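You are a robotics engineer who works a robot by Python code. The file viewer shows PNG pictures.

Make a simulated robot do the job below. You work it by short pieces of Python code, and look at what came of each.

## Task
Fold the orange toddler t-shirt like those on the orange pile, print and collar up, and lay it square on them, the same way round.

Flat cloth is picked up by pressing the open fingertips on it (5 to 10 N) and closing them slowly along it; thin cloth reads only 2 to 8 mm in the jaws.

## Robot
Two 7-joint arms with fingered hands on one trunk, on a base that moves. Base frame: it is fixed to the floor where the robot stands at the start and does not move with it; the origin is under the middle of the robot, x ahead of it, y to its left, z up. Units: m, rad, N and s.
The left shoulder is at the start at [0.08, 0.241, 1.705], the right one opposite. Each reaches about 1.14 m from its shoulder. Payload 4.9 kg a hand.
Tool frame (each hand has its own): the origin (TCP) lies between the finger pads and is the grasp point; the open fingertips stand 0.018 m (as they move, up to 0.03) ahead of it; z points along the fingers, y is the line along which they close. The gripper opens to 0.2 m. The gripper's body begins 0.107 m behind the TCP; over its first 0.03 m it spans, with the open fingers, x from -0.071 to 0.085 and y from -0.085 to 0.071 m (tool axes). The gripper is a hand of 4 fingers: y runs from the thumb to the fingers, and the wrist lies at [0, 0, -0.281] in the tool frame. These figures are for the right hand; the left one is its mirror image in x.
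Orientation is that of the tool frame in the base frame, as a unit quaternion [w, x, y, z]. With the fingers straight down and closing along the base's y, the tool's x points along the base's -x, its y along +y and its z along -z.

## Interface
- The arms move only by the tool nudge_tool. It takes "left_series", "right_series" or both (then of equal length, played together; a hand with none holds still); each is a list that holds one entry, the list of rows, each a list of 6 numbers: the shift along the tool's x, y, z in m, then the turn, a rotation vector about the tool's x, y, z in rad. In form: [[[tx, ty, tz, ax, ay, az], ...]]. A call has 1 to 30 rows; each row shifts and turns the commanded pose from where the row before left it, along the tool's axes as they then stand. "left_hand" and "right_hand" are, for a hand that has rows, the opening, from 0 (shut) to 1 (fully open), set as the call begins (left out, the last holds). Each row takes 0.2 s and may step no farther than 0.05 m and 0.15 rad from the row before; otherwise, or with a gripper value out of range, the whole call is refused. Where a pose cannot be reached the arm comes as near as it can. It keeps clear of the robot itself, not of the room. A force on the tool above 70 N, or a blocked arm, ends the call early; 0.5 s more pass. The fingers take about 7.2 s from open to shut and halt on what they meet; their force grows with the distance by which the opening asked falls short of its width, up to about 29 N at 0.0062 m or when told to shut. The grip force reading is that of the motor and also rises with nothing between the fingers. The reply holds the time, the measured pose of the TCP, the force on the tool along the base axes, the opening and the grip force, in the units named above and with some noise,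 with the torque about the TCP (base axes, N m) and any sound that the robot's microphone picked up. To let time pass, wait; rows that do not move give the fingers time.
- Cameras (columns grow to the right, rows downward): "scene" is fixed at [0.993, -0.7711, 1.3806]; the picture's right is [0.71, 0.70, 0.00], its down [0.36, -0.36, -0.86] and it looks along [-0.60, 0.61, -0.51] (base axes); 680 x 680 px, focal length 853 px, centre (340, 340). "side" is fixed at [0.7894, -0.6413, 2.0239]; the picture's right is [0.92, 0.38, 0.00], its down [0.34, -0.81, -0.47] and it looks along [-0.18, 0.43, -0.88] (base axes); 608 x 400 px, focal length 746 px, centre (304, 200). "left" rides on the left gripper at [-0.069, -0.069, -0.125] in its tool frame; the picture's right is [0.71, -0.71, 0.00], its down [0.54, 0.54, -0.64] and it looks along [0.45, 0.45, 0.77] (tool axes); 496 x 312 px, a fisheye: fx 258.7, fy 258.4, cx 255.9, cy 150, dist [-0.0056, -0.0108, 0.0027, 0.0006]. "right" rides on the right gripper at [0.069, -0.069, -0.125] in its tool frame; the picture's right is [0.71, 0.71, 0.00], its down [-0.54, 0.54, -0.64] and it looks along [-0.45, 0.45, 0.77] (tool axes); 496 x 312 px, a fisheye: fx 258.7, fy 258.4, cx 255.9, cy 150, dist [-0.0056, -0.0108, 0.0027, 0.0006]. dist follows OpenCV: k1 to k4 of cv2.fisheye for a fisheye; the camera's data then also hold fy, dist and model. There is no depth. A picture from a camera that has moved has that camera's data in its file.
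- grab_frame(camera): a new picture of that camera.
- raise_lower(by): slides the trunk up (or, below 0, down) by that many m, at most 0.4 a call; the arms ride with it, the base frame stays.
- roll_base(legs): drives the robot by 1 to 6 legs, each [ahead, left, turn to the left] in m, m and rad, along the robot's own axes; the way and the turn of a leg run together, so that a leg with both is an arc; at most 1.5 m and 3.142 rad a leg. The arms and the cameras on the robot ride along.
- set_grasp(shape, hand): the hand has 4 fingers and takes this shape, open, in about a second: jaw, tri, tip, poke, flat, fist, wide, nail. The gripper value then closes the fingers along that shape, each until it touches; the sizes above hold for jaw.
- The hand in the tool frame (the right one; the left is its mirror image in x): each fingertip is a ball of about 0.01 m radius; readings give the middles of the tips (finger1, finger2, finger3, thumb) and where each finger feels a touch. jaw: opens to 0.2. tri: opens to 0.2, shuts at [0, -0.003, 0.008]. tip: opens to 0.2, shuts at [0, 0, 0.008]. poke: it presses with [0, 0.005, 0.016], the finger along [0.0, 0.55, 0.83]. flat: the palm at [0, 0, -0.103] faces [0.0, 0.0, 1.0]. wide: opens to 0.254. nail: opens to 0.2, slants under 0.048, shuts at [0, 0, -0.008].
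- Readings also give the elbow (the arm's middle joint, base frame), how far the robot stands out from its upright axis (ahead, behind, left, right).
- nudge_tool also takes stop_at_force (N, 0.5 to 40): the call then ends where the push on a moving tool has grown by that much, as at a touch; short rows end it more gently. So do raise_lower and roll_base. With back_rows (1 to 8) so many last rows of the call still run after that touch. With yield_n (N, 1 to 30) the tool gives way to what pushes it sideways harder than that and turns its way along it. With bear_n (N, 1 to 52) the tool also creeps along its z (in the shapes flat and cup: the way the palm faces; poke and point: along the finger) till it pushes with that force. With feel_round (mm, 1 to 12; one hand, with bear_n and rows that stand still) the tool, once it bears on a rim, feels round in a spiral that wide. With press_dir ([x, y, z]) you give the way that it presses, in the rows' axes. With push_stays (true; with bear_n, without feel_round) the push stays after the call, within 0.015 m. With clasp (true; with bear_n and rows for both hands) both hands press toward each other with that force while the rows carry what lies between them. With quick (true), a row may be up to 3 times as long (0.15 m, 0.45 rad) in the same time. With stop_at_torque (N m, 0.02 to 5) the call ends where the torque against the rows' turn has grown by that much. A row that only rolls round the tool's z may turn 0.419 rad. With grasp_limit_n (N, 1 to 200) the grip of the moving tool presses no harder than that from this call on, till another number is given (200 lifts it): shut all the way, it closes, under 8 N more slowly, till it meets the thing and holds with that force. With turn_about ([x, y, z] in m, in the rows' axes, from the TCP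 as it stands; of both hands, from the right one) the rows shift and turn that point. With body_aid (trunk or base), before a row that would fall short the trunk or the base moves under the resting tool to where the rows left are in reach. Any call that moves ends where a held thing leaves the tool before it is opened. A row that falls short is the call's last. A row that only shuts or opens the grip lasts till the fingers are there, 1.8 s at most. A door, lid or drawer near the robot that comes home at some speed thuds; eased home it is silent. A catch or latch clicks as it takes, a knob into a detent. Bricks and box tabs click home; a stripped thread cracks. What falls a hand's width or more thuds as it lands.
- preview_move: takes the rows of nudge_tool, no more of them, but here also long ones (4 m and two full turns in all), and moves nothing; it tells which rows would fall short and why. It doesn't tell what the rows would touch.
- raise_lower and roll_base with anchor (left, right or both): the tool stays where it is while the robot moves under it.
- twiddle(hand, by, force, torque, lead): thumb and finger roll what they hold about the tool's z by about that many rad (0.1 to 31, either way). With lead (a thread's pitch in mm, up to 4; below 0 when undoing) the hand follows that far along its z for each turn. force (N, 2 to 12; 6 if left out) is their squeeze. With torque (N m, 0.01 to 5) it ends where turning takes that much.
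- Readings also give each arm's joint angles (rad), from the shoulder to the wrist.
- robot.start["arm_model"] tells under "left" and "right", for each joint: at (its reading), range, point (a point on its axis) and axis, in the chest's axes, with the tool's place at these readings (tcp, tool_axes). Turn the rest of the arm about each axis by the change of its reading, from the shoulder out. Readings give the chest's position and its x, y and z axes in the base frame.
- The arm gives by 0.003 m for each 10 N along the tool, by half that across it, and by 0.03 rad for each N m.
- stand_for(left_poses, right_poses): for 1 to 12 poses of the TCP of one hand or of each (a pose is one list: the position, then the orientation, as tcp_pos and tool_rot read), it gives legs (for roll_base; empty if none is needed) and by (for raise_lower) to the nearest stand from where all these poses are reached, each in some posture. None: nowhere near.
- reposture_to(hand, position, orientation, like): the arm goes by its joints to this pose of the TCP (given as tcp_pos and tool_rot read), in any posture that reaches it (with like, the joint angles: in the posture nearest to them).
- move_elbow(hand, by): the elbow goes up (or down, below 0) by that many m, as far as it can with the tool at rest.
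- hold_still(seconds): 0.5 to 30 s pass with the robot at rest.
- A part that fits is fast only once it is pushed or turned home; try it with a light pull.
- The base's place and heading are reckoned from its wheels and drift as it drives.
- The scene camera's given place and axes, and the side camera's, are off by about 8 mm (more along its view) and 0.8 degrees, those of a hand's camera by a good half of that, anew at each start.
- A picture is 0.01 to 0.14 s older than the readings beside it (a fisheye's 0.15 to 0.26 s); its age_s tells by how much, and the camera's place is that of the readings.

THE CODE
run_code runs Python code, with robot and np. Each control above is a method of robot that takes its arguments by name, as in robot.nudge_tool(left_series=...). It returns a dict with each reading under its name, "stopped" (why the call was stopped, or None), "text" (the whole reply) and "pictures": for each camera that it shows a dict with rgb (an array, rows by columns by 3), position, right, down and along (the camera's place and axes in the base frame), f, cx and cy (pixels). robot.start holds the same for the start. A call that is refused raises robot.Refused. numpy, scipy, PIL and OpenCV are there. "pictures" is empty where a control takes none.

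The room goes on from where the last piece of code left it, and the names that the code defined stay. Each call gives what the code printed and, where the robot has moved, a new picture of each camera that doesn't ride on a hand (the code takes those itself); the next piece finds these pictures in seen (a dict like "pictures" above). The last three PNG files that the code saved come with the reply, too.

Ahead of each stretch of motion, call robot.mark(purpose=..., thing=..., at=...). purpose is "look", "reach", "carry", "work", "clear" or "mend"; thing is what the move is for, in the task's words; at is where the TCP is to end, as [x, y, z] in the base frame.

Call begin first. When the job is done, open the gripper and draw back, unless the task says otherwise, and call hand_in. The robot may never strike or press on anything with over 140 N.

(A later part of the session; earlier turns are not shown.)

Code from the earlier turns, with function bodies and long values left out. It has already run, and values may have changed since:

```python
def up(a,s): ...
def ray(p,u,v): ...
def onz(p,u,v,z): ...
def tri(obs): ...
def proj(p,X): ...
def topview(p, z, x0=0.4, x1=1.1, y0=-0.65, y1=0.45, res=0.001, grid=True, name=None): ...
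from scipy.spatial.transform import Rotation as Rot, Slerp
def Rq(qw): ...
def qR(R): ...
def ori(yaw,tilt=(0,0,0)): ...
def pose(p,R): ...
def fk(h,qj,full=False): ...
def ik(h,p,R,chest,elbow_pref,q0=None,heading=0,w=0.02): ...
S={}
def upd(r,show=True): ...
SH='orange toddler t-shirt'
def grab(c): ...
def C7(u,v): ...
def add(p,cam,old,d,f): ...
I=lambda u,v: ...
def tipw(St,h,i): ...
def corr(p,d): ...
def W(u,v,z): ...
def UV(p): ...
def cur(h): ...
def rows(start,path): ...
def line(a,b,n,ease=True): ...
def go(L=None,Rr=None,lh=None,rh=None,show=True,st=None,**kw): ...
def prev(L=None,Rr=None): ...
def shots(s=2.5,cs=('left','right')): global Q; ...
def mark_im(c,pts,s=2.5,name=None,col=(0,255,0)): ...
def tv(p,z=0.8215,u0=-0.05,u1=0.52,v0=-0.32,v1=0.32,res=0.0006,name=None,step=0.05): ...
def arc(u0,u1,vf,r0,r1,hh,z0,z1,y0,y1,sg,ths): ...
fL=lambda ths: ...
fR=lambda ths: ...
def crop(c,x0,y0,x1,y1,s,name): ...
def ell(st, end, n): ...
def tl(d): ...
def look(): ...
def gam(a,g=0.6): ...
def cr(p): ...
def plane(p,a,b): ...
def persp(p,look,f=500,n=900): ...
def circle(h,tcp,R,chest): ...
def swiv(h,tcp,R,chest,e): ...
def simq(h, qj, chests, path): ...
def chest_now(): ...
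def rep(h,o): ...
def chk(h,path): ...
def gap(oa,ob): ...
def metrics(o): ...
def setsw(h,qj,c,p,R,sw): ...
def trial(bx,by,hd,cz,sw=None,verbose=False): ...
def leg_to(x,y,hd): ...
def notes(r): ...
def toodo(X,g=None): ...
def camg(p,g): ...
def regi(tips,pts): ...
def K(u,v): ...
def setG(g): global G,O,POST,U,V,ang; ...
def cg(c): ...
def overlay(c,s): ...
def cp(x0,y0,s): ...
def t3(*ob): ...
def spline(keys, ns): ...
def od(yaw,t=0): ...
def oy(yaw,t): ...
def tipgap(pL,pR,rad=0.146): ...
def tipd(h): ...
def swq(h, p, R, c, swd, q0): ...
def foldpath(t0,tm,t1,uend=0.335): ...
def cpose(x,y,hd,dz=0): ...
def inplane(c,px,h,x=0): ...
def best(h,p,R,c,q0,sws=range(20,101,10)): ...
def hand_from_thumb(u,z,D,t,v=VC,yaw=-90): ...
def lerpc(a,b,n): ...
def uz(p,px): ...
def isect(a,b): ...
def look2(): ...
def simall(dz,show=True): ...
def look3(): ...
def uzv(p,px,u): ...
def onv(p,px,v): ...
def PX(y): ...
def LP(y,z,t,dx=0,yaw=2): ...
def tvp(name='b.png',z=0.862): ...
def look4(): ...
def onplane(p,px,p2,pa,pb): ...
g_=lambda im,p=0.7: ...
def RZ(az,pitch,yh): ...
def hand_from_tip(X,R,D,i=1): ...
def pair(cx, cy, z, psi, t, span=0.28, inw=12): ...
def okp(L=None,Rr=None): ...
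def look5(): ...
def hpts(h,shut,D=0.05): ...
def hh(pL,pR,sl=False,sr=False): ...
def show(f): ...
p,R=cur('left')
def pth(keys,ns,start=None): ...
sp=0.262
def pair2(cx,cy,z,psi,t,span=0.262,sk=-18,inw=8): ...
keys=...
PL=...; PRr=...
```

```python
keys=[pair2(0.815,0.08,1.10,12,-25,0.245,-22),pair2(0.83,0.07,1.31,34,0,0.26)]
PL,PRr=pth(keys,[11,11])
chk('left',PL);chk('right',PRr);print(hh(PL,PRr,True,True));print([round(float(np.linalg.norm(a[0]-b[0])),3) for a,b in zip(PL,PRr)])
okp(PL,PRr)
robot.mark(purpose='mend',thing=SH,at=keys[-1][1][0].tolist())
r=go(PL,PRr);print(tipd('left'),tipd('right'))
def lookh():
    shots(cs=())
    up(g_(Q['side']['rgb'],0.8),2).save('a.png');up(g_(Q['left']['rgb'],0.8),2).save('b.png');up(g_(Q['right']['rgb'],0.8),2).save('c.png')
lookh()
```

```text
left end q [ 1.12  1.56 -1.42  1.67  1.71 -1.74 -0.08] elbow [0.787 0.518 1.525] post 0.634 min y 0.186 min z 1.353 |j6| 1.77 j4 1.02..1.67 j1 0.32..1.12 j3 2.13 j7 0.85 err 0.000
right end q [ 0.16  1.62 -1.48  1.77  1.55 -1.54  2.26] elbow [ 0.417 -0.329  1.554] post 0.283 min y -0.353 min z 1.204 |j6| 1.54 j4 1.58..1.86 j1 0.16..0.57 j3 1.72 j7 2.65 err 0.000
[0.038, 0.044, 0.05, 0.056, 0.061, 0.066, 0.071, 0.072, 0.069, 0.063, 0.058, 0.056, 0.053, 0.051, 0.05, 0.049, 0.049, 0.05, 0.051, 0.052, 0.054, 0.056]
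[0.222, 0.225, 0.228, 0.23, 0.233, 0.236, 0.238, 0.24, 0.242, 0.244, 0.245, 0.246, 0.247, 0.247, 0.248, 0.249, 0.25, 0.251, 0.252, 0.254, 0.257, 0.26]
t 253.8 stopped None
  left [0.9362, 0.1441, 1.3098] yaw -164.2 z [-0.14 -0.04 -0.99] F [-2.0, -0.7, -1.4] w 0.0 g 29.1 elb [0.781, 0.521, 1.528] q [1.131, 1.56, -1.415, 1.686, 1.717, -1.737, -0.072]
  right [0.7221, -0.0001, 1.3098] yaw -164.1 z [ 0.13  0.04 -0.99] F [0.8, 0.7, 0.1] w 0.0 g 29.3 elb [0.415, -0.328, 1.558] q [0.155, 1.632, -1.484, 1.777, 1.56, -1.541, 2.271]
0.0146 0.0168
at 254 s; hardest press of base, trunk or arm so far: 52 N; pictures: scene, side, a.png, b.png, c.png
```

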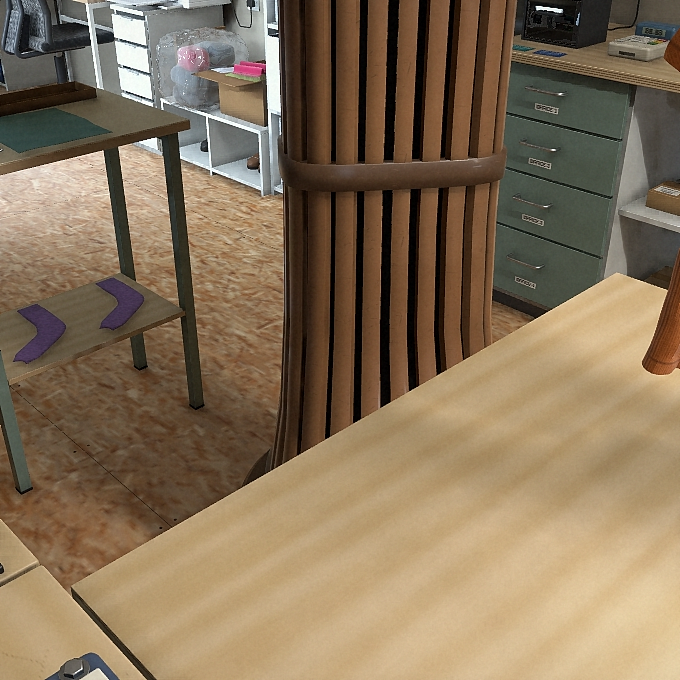

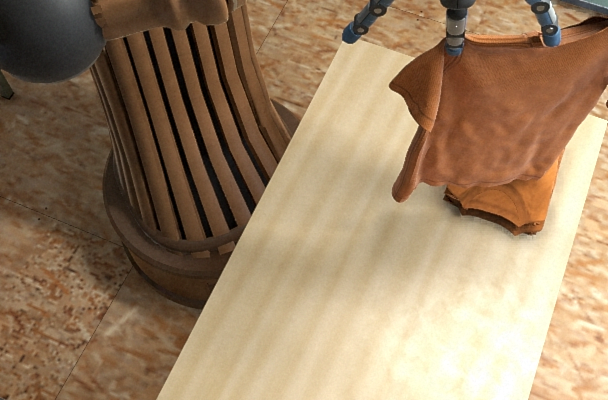

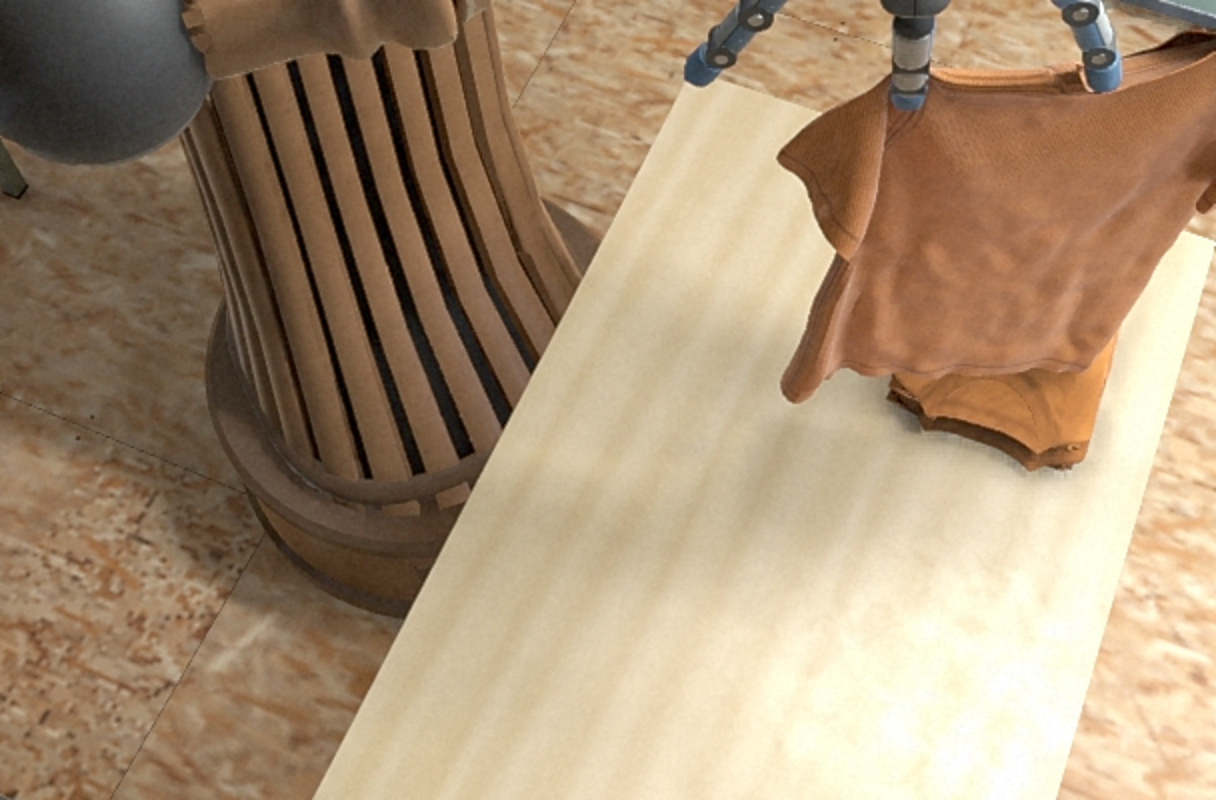

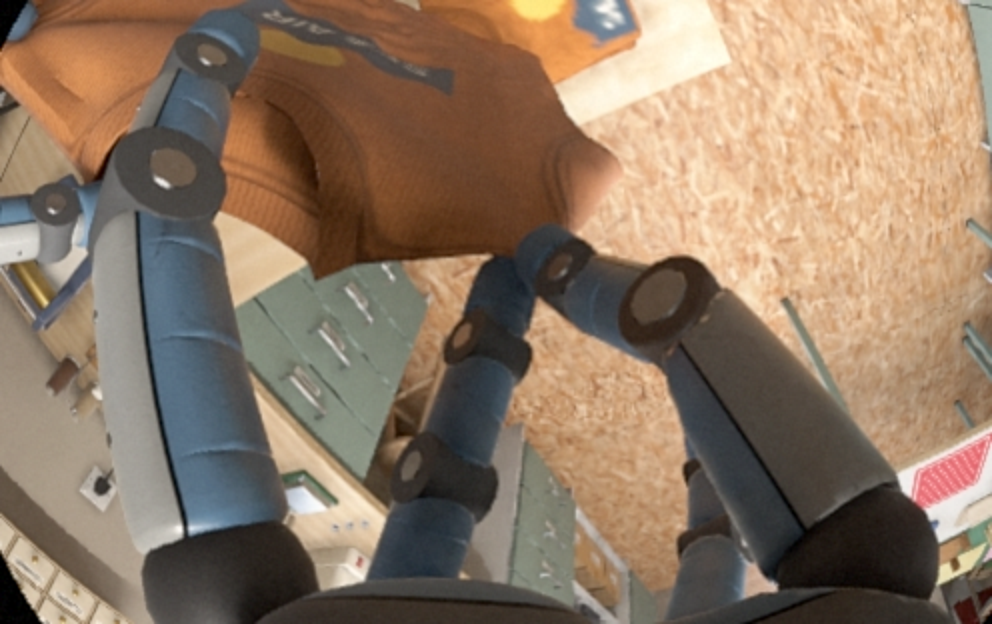

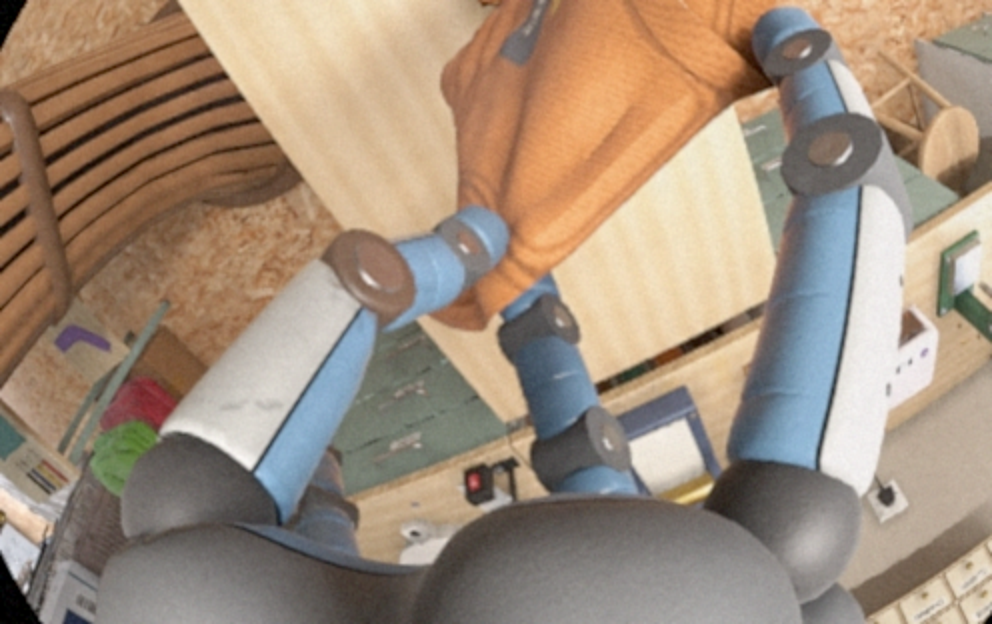

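```python
CY=-0.18
keys=[pair2(0.885,-0.08,1.31,64,10,0.255,-16),pair2(0.945,CY,1.28,90,20,0.255,-16)]
PL,PRr=pth(keys,[9,9])
k2=[pair2(0.865,CY,1.15,90,31,0.255,-16),pair2(0.69,CY,0.975,90,42,0.255,-16),pair2(0.54,CY,0.868,90,47,0.255,-16)]
PL2,PR2=pth(k2,[7,10,9],keys[-1])
chk('left',PL+PL2);chk('right',PRr+PR2);print(min(hh(PL+PL2,PRr+PR2,True,True)));print([round(float(np.linalg.norm(a[0]-b[0])),3) for a,b in zip(PL,PRr)])
okp(PL,PRr)
robot.mark(purpose='mend',thing=SH,at=k2[-1][1][0].tolist())
r=go(PL,PRr);print(tipd('left'),tipd('right'))
lookh()
```

```text
left end q [ 0.59  0.74 -2.37  1.92 -0.24 -1.73  2.14] elbow [0.65  0.307 1.178] post 0.666 min y 0.307 min z 1.178 |j6| 1.74 j4 1.67..2.15 j1 0.59..1.12 j3 2.37 j7 2.14 err 0.000
right end q [ 1.38  0.9  -2.29  1.82  0.16 -0.47  0.82] elbow [-0.039 -0.346  1.23 ] post 0.244 min y -0.425 min z 1.230 |j6| 1.54 j4 0.87..1.83 j1 0.13..1.38 j3 2.29 j7 2.26 err 0.000
0.033
[0.257, 0.256, 0.255, 0.255, 0.255, 0.255, 0.255, 0.255, 0.255, 0.255, 0.254, 0.254, 0.255, 0.255, 0.255, 0.255, 0.255, 0.255]
t 260.7 stopped None
  left [0.9465, -0.0537, 1.28] yaw -106.0 z [ 0.29 -0.23 -0.93] F [-1.7, -0.1, -0.7] w 0.0 g 29.1 elb [0.808, 0.425, 1.51] q [0.911, 1.536, -1.489, 1.82, 1.258, -1.415, 1.262]
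  right [0.9463, -0.3081, 1.2793] yaw -105.7 z [ 0.36  0.04 -0.93] F [-1.4, 0.1, 1.5] w 0.0 g 29.4 elb [0.421, -0.322, 1.519] q [0.136, 1.553, -1.463, 0.902, 1.489, -1.265, 0.363]
0.0148 0.0176
at 261 s; hardest press of base, trunk or arm so far: 52 N; pictures: scene, side, a.png, b.png, c.png
```

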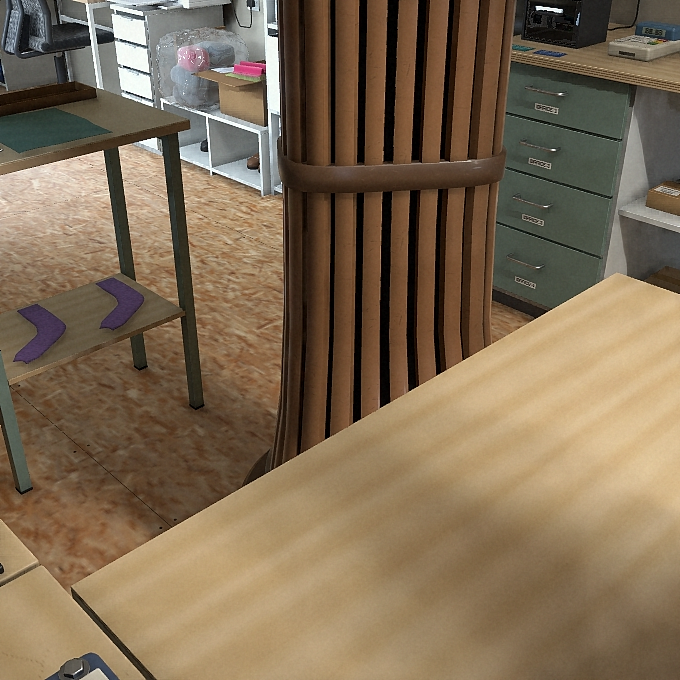

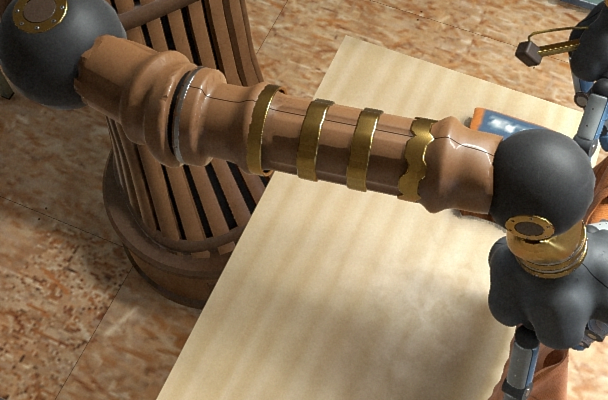

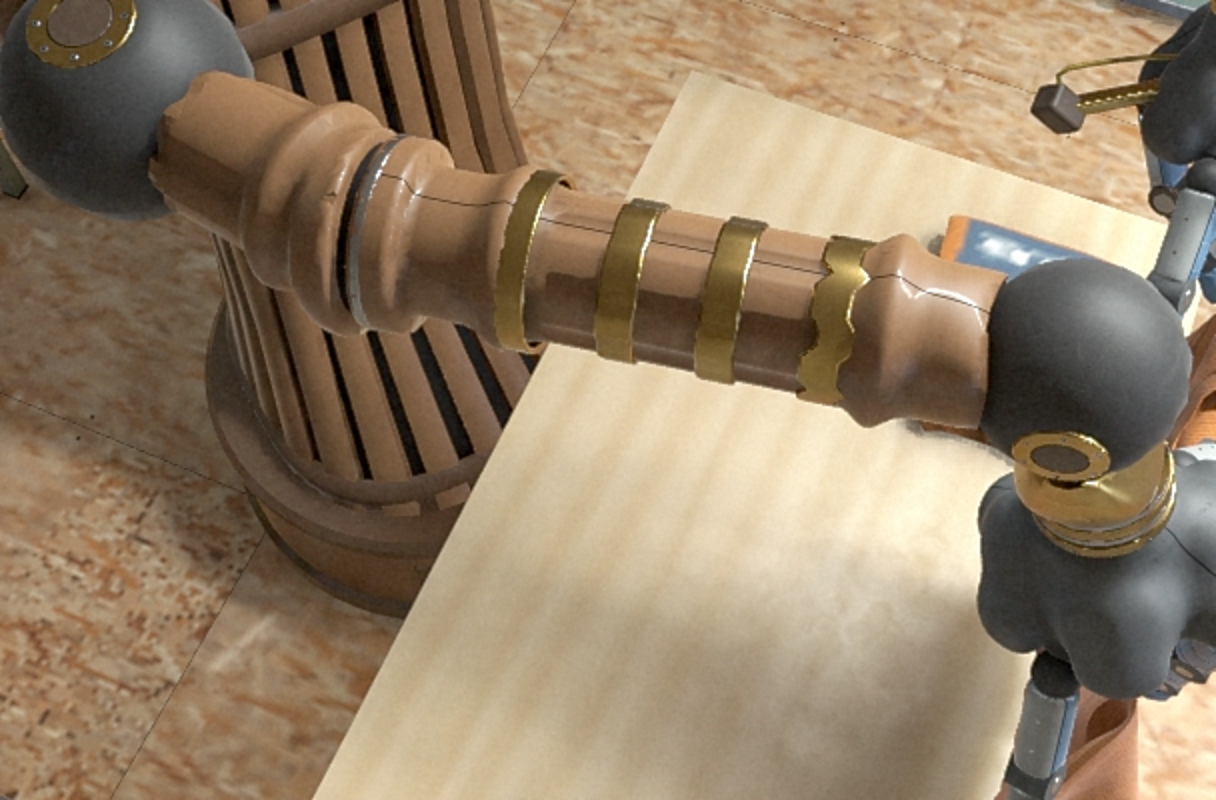

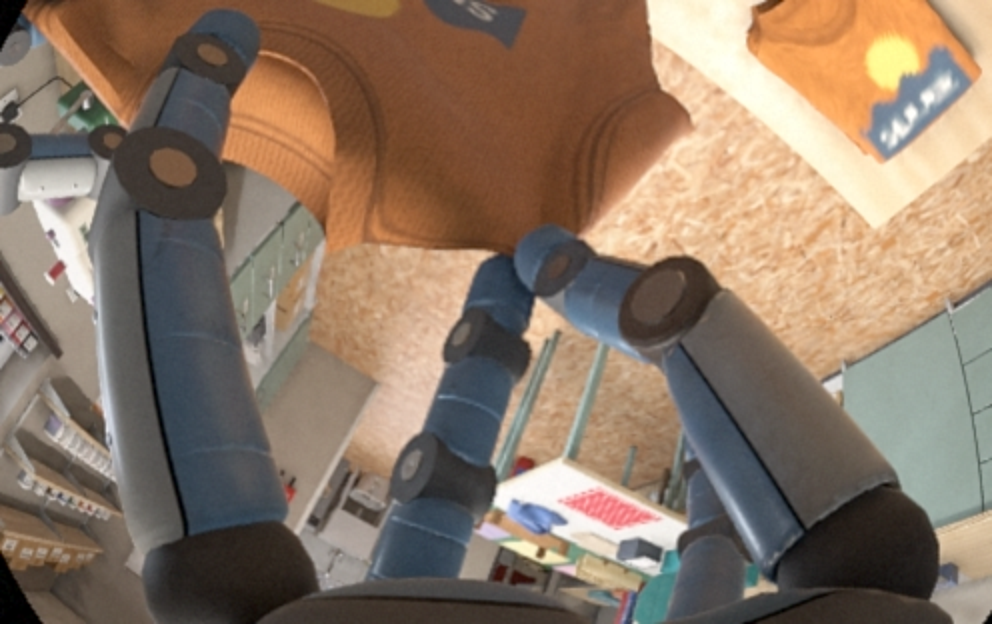

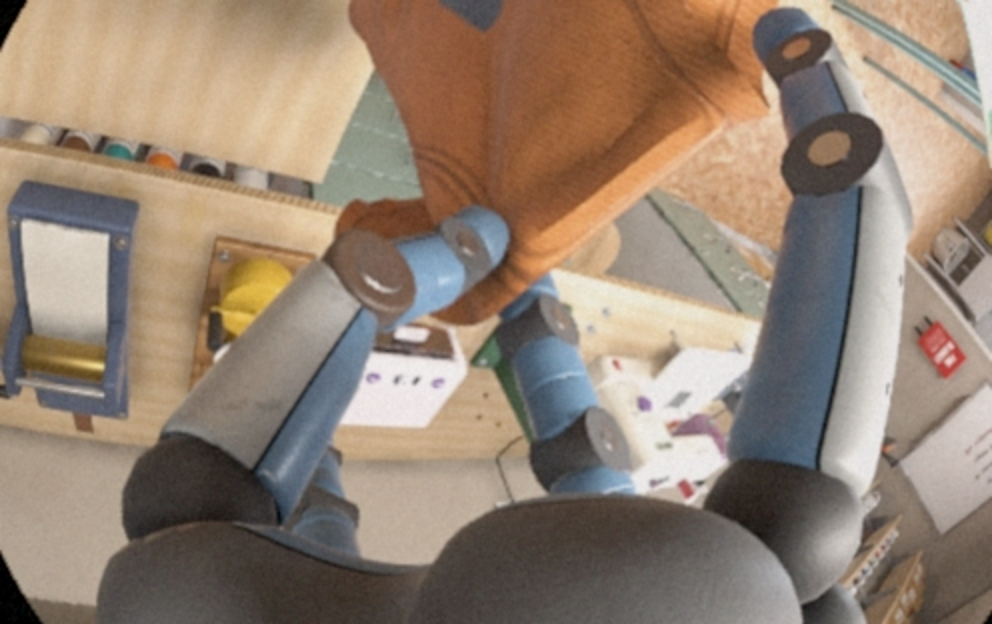

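```python
k2=[pair2(0.865,CY,1.15,90,31,0.255,-16),pair2(0.70,CY,0.985,90,42,0.256,-16),pair2(0.60,CY,0.905,90,46,0.258,-16)]
PL2,PR2=pth(k2,[8,10,7])
chk('left',PL2);chk('right',PR2);okp(PL2,PR2)
r=go(PL2,PR2);print(tipd('left'),tipd('right'));notes(r)
lookh()
```

```text
left end q [ 0.67  0.87 -2.34  2.02 -0.16 -1.69  2.09] elbow [0.696 0.328 1.212] post 0.667 min y 0.328 min z 1.212 |j6| 1.69 j4 1.80..2.17 j1 0.67..0.93 j3 2.34 j7 2.09 err 0.000
right end q [ 1.22  0.93 -2.16  1.84  0.26 -0.58  0.83] elbow [ 0.016 -0.375  1.238] post 0.242 min y -0.428 min z 1.238 |j6| 1.26 j4 0.87..1.84 j1 0.13..1.22 j3 2.16 j7 0.86 err 0.000
t 269.7 stopped None
  left [0.6019, -0.0514, 0.9034] yaw -106.2 z [ 0.65 -0.32 -0.69] F [-0.2, 0.8, -0.5] w 0.0 g 29.2 elb [0.688, 0.335, 1.214] q [0.695, 0.862, -2.346, 2.016, -0.175, -1.674, 2.077]
  right [0.603, -0.308, 0.9036] yaw -106.3 z [ 0.72 -0.06 -0.69] F [-0.6, -0.6, 2.3] w 0.0 g 28.5 elb [0.015, -0.373, 1.236] q [1.203, 0.915, -2.147, 1.827, 0.248, -0.588, 0.84]
0.0148 0.0176
['hardest press of base, trunk or arm so far: 52 N']
at 270 s; hardest press of base, trunk or arm so far: 52 N; pictures: scene, side, a.png, b.png, c.png
```

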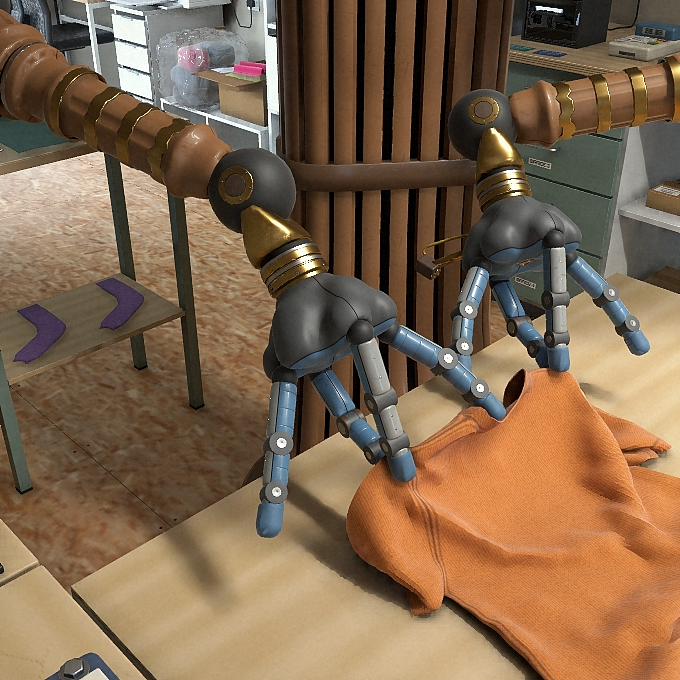

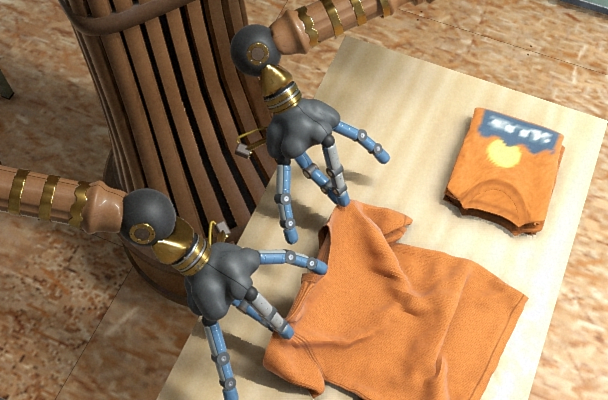

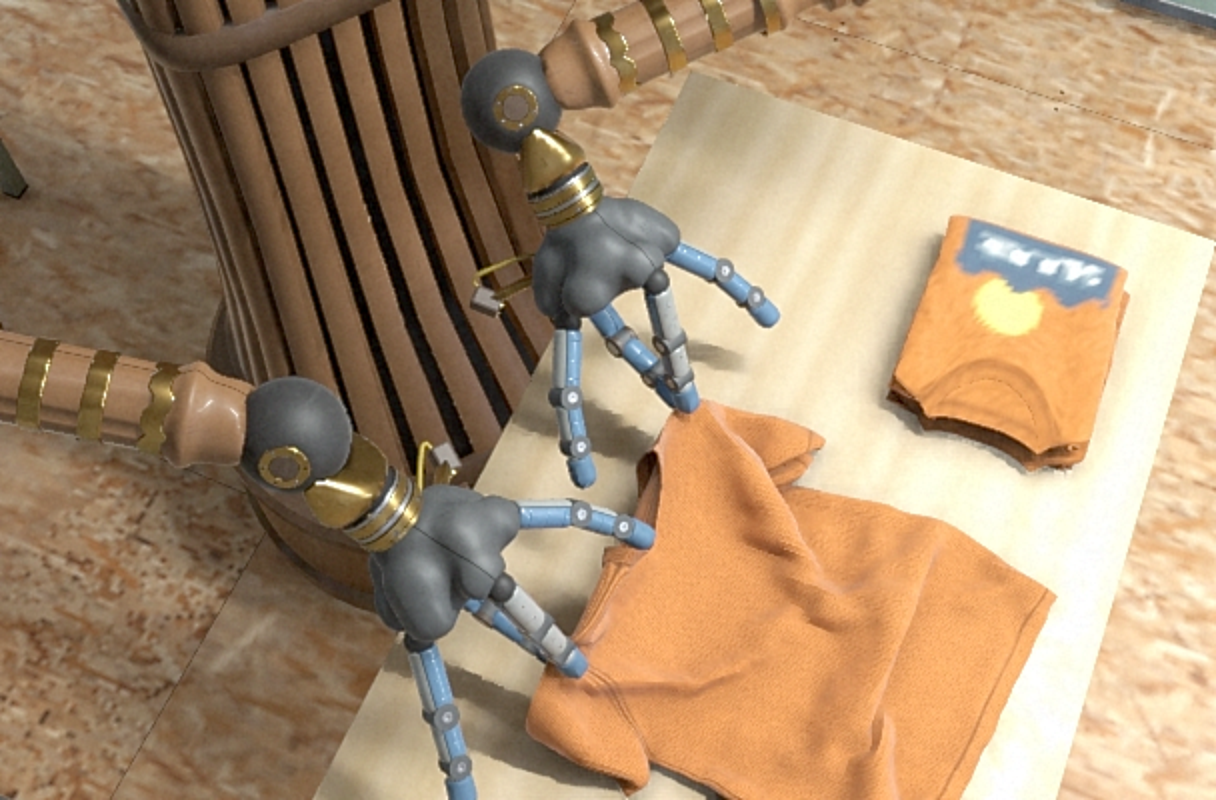

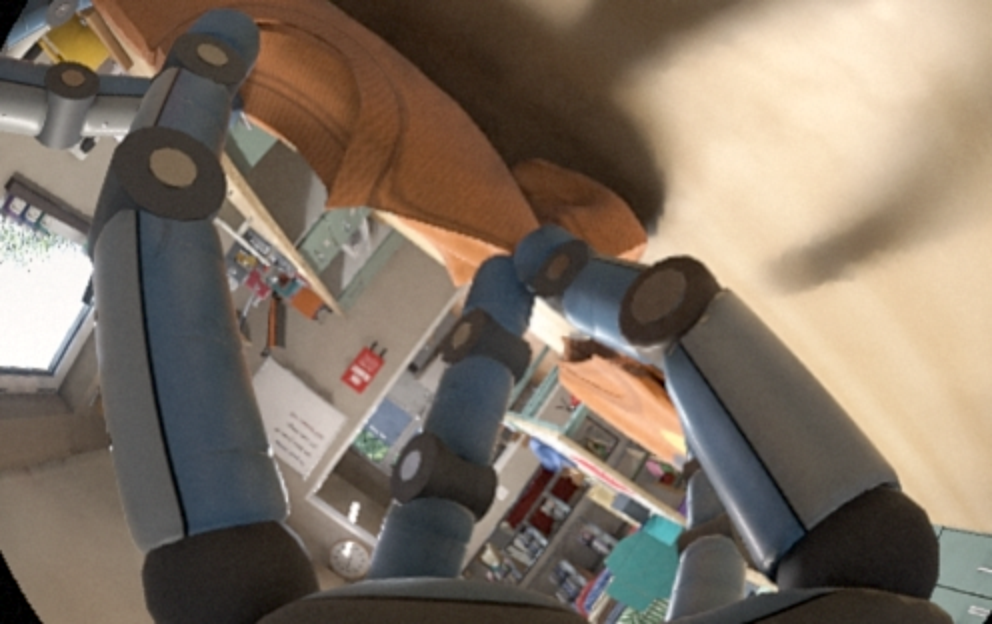

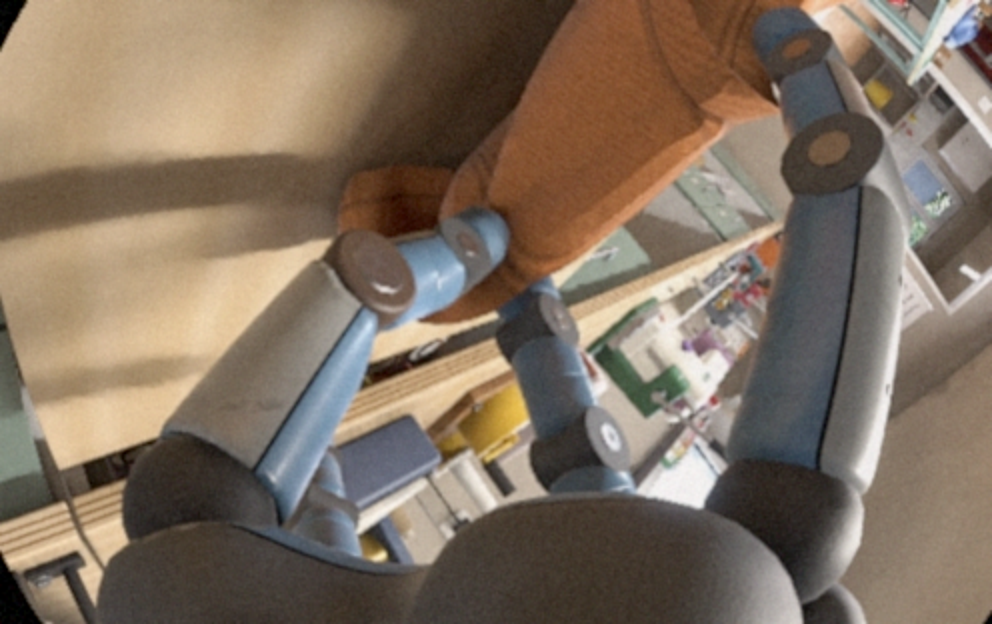

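```python
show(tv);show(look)
tv(Q['side'],u0=-0.08,u1=0.52,v0=-0.25,v1=0.38,name='a.png')
crop('scene',300,340,680,680,3,'b.png')
```

```text
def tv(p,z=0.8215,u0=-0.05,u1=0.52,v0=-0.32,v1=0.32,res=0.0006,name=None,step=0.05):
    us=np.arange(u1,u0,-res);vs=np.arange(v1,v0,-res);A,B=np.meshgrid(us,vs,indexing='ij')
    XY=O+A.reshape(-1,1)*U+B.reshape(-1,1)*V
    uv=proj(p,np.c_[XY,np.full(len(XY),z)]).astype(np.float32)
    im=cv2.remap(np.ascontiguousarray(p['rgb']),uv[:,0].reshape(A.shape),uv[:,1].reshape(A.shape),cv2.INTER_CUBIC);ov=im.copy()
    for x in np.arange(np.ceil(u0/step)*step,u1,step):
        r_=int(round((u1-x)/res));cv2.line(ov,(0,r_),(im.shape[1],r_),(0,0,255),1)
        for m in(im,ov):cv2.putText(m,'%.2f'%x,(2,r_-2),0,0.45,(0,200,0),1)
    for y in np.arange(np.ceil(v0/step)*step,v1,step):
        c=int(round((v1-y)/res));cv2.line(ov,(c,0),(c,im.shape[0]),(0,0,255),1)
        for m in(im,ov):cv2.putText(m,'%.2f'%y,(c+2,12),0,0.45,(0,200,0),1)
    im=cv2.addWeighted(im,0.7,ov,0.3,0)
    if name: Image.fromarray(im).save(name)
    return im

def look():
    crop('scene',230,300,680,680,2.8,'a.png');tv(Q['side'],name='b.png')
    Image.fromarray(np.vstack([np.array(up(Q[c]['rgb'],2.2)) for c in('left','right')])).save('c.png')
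at 270 s; hardest press of base, trunk or arm so far: 52 N; pictures: a.png, b.png
```

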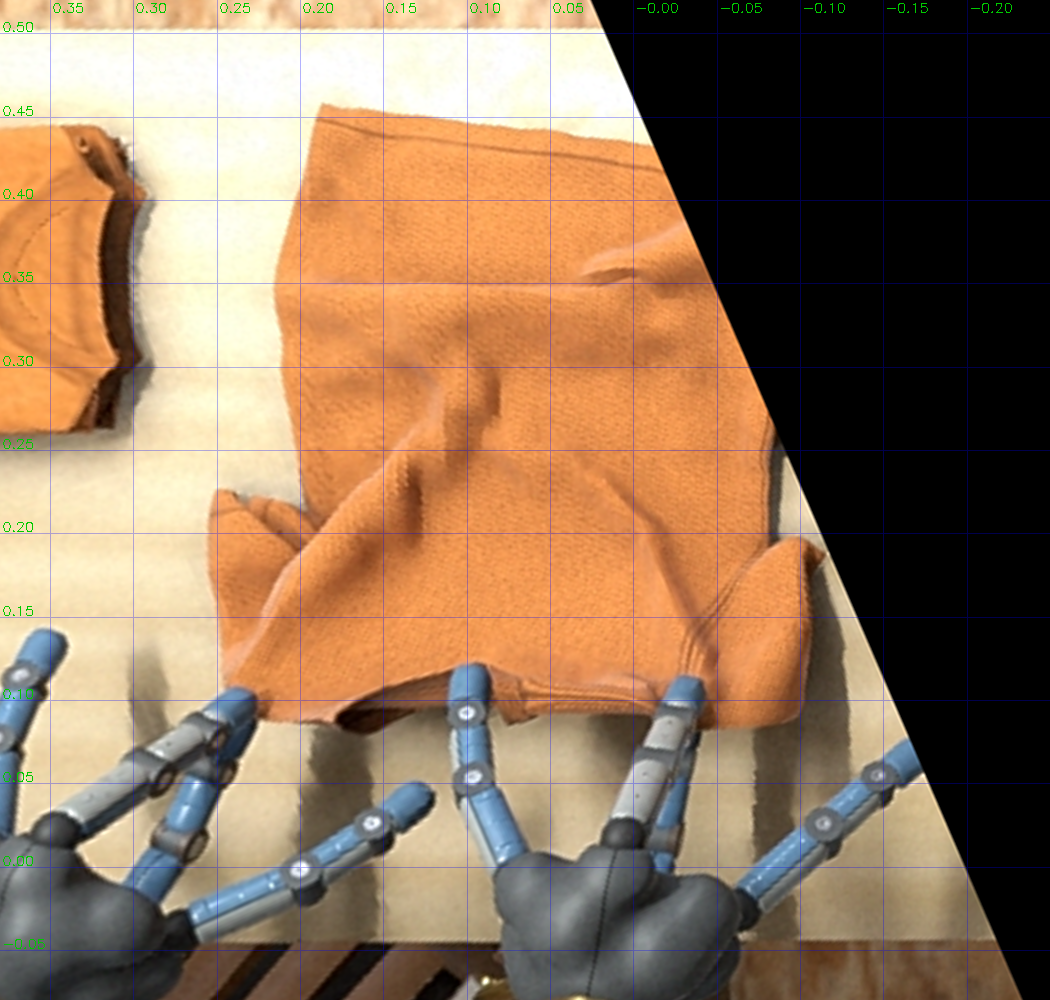

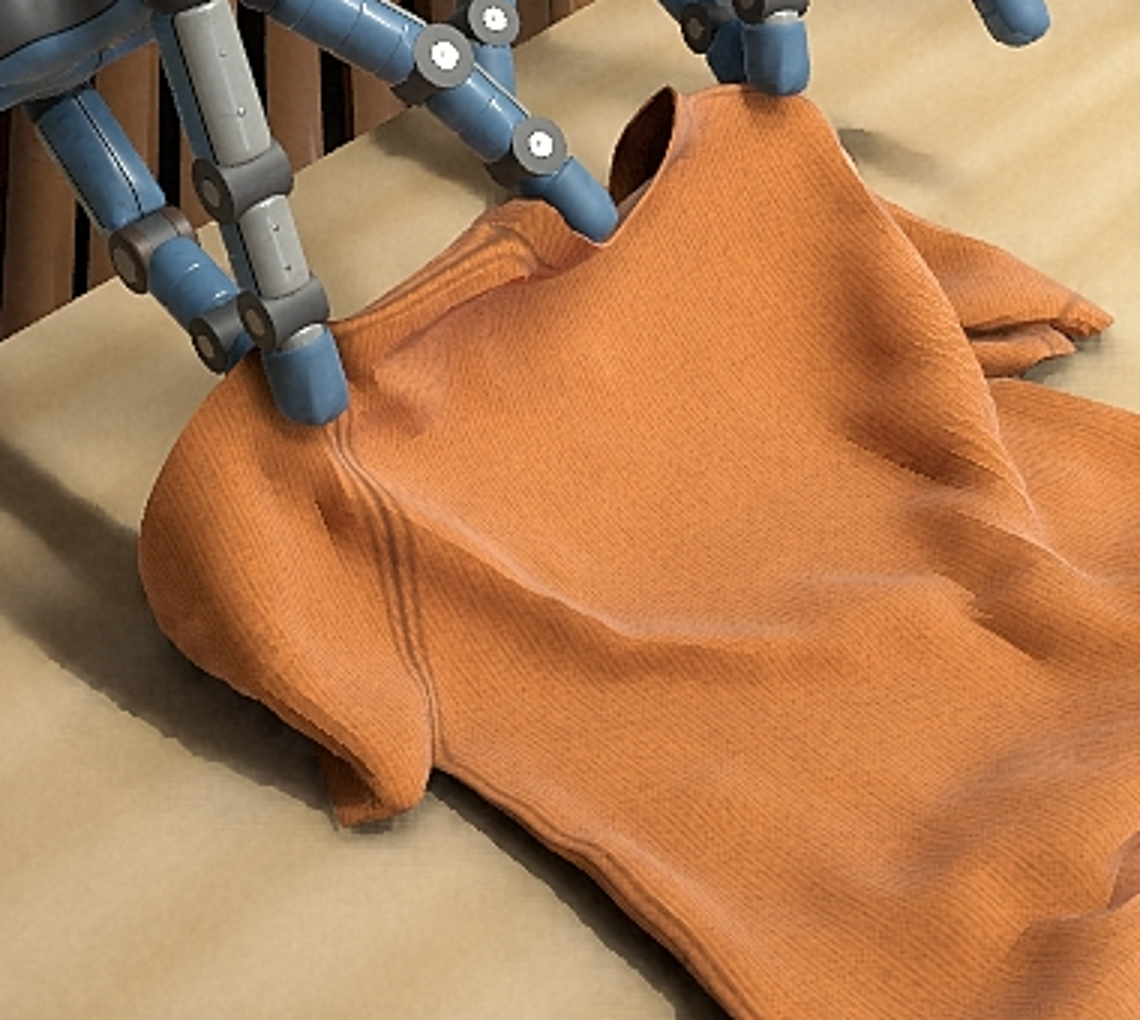

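```python
RLc,RRc=cur('left')[1],cur('right')[1]
kL=[(np.array([0.548,-0.052,0.885]),RLc),(np.array([0.505,-0.053,0.860]),RLc),(np.array([0.497,-0.054,0.857]),RLc)]
kR=[(np.array([0.568,-0.306,0.884]),RRc),(np.array([0.540,-0.268,0.858]),RRc),(np.array([0.532,-0.308,0.857]),RRc)]
PL=spline([cur('left')]+kL,[5,6,5]);PRr=spline([cur('right')]+kR,[5,6,5])
chk('left',PL);chk('right',PRr);print(hh(PL,PRr,True,True));print([round(float(np.linalg.norm(a[0]-b[0])),3) for a,b in zip(PL,PRr)])
for h,P in(('left',PL),('right',PRr)):
    A=hpts(h,True);print(h,min((p+R.apply(A[:,:3]))[:,2].__sub__(A[:,3]).min() for p,R in P))
okp(PL,PRr)
r=go(PL,PRr);print(tipd('left'),tipd('right'));notes(r)
def look6():
    shots(cs=())
    tv(Q['side'],u0=-0.08,u1=0.52,v0=-0.25,v1=0.38,name='a.png')
    crop('scene',200,300,680,680,2.6,'b.png')
    tv(Q['scene'],u0=-0.08,u1=0.52,v0=-0.25,v1=0.38,name='c.png')
look6()
```

```text
left end q [ 0.56  0.67 -2.36  1.89 -0.27 -1.76  2.13] elbow [0.618 0.299 1.158] post 0.667 min y 0.299 min z 1.158 |j6| 1.76 j4 1.89..2.01 j1 0.56..0.69 j3 2.36 j7 2.13 err 0.000
right end q [ 1.37  0.9  -2.3   1.81  0.16 -0.47  0.83] elbow [-0.041 -0.349  1.229] post 0.336 min y -0.373 min z 1.208 |j6| 0.58 j4 1.81..1.85 j1 1.19..1.40 j3 2.32 j7 0.84 err 0.000
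[0.038, 0.04, 0.042, 0.044, 0.045, 0.044, 0.042, 0.036, 0.027, 0.021, 0.018, 0.019, 0.023, 0.03, 0.038, 0.049]
[0.256, 0.256, 0.256, 0.255, 0.255, 0.252, 0.245, 0.236, 0.227, 0.221, 0.218, 0.219, 0.225, 0.233, 0.243, 0.256]
left 0.8293629745610955
right 0.8285283779487251
t 273.5 stopped None
  left [0.4969, -0.0544, 0.8575] yaw -106.3 z [ 0.65 -0.32 -0.69] F [-1.5, 1.1, -1.5] w 0.0 g 29.1 elb [0.618, 0.3, 1.158] q [0.569, 0.67, -2.365, 1.895, -0.276, -1.765, 2.133]
  right [0.5325, -0.3076, 0.8571] yaw -106.6 z [ 0.73 -0.06 -0.68] F [-0.8, 2.4, 1.3] w 0.0 g 29.1 elb [-0.044, -0.348, 1.227] q [1.382, 0.899, -2.302, 1.819, 0.143, -0.471, 0.84]
0.0148 0.0176
['hardest press of base, trunk or arm so far: 52 N']
at 274 s; hardest press of base, trunk or arm so far: 52 N; pictures: scene, side, a.png, b.png, c.png
```

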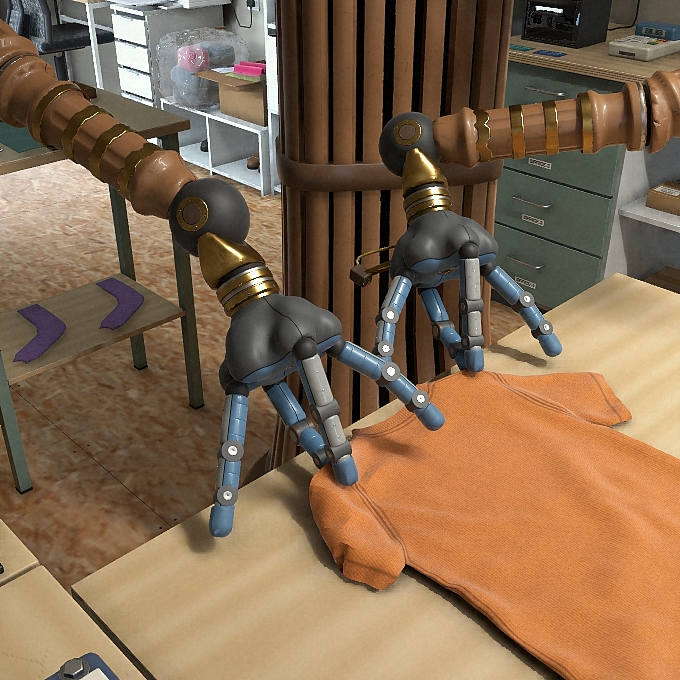

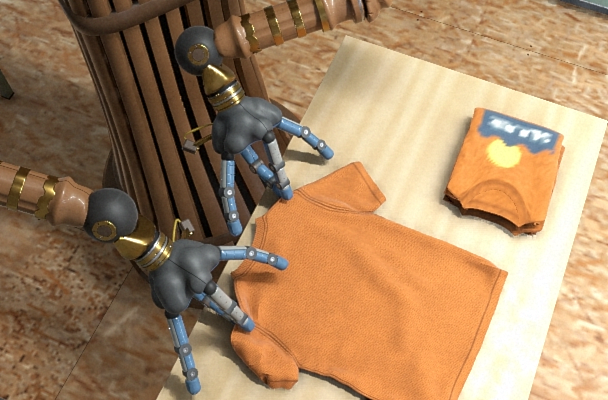

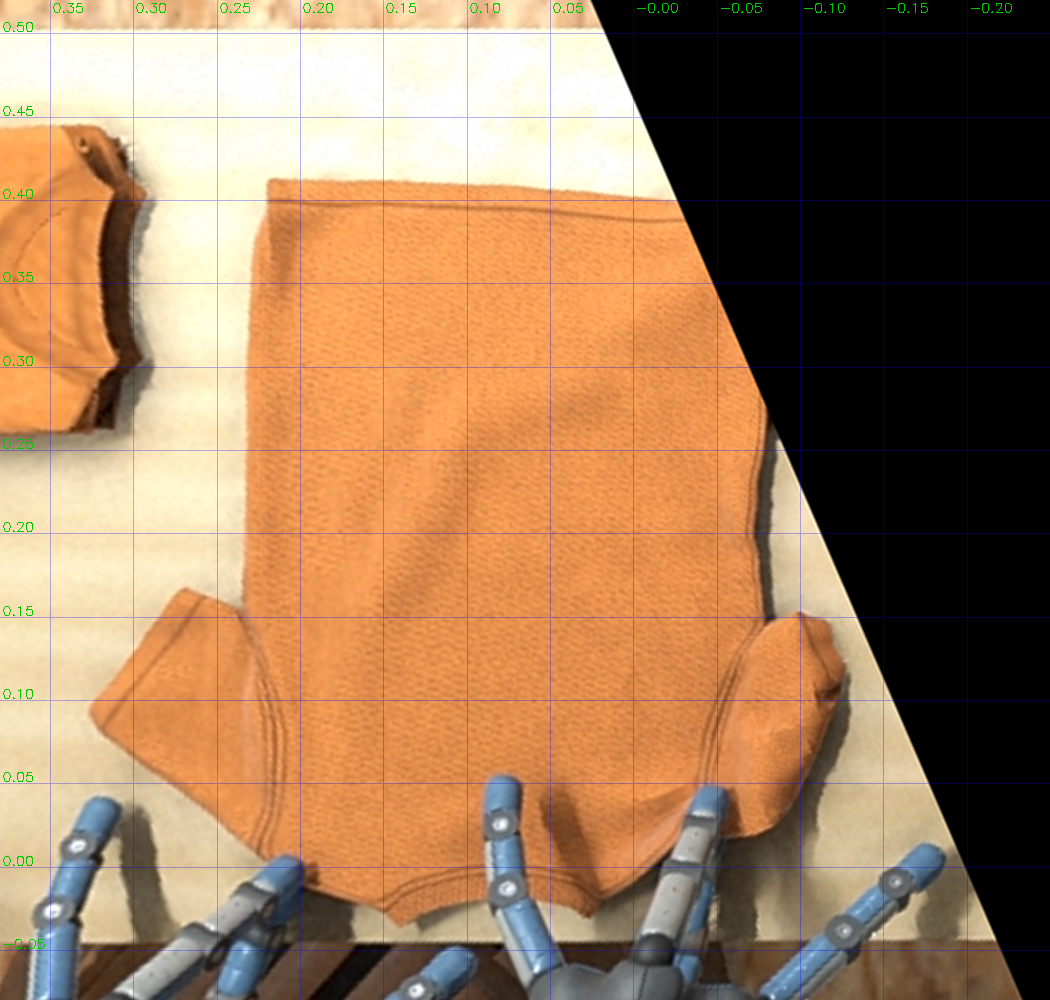

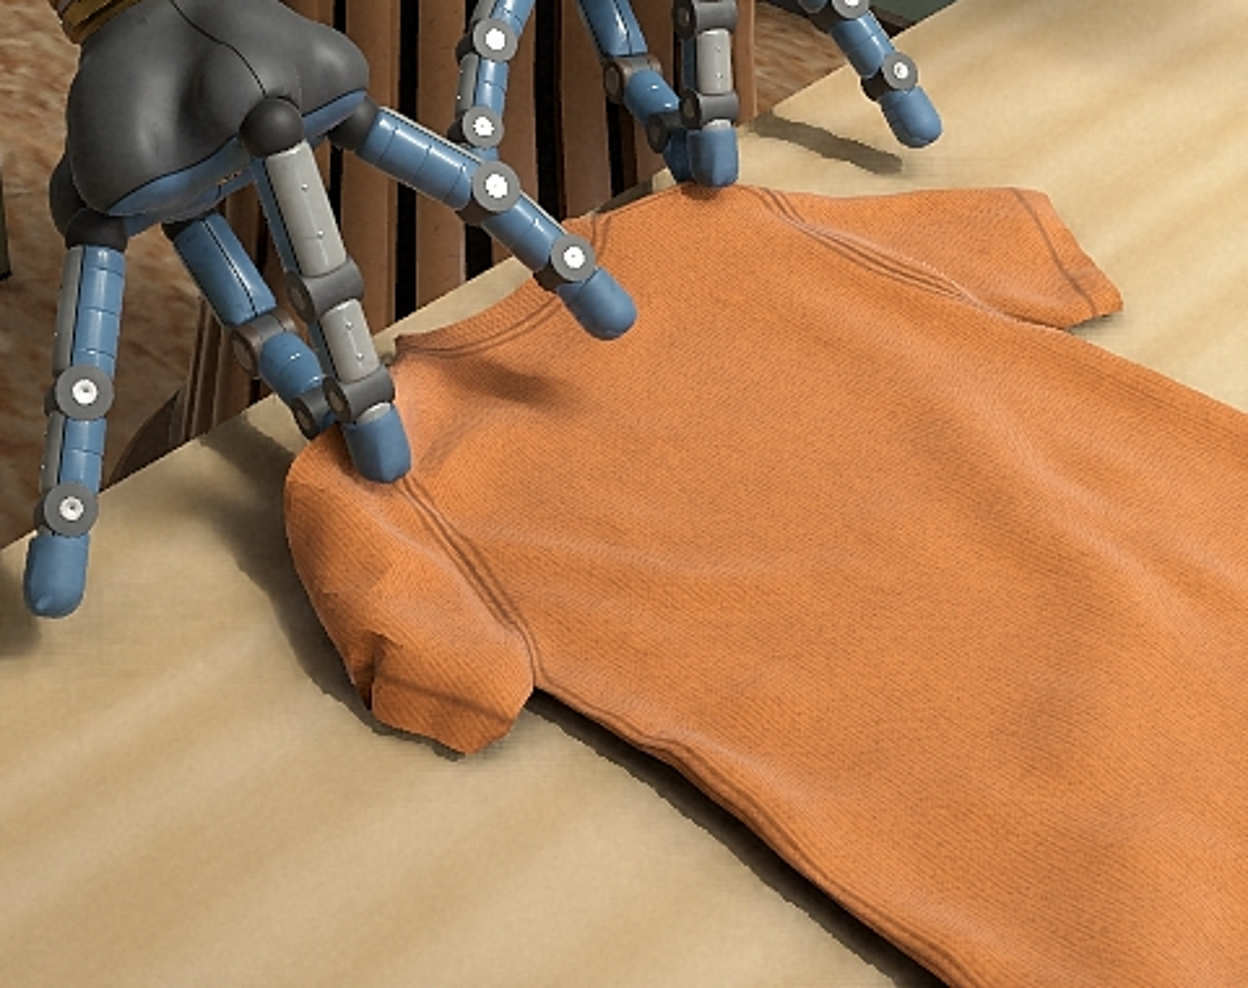

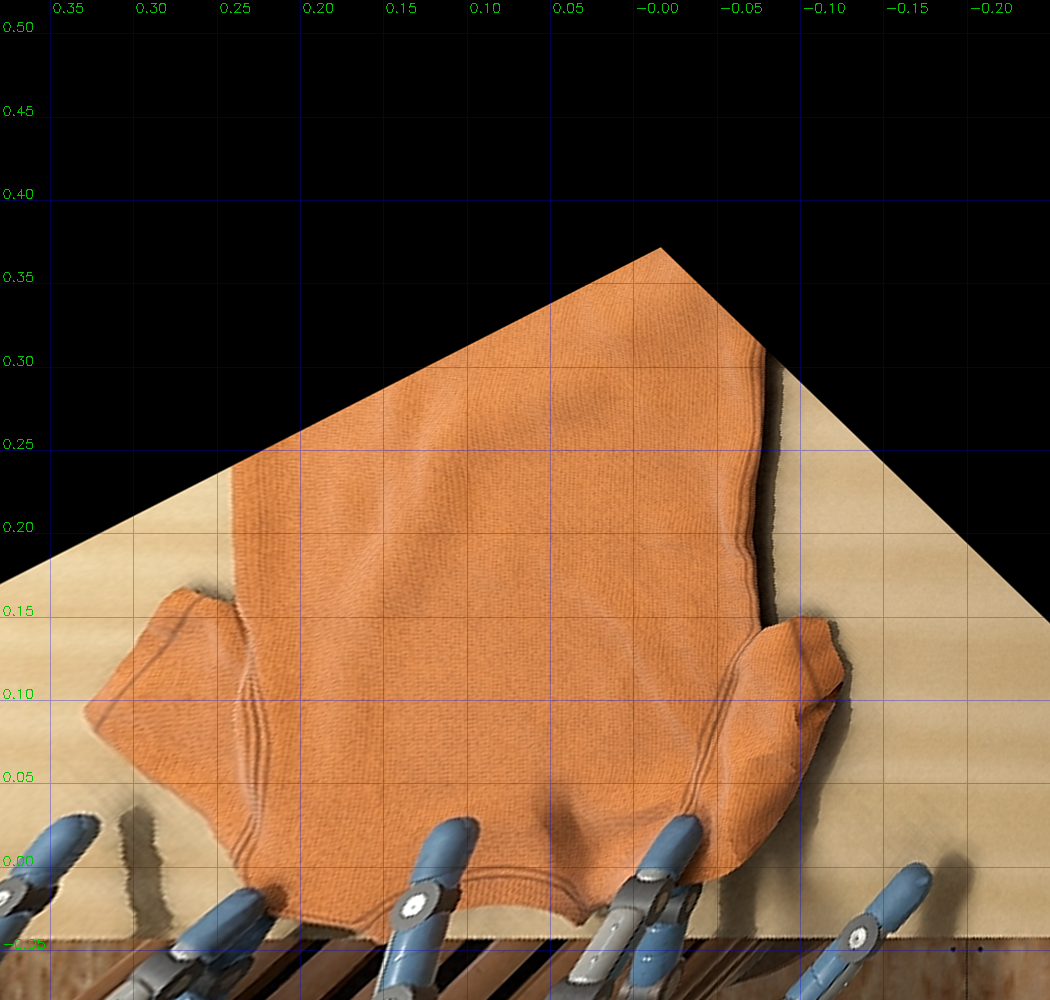

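```python
import linecache
print(go.__code__.co_filename, look6.__code__.co_filename)
ks=[k for k in linecache.cache if k.startswith('<')]
print(len(ks),ks[:5],ks[-3:])
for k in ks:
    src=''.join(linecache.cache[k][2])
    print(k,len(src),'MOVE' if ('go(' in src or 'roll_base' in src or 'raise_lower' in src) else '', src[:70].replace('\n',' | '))
```

```text
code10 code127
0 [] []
at 274 s; hardest press of base, trunk or arm so far: 52 N; pictures: none, as the robot has not moved
```

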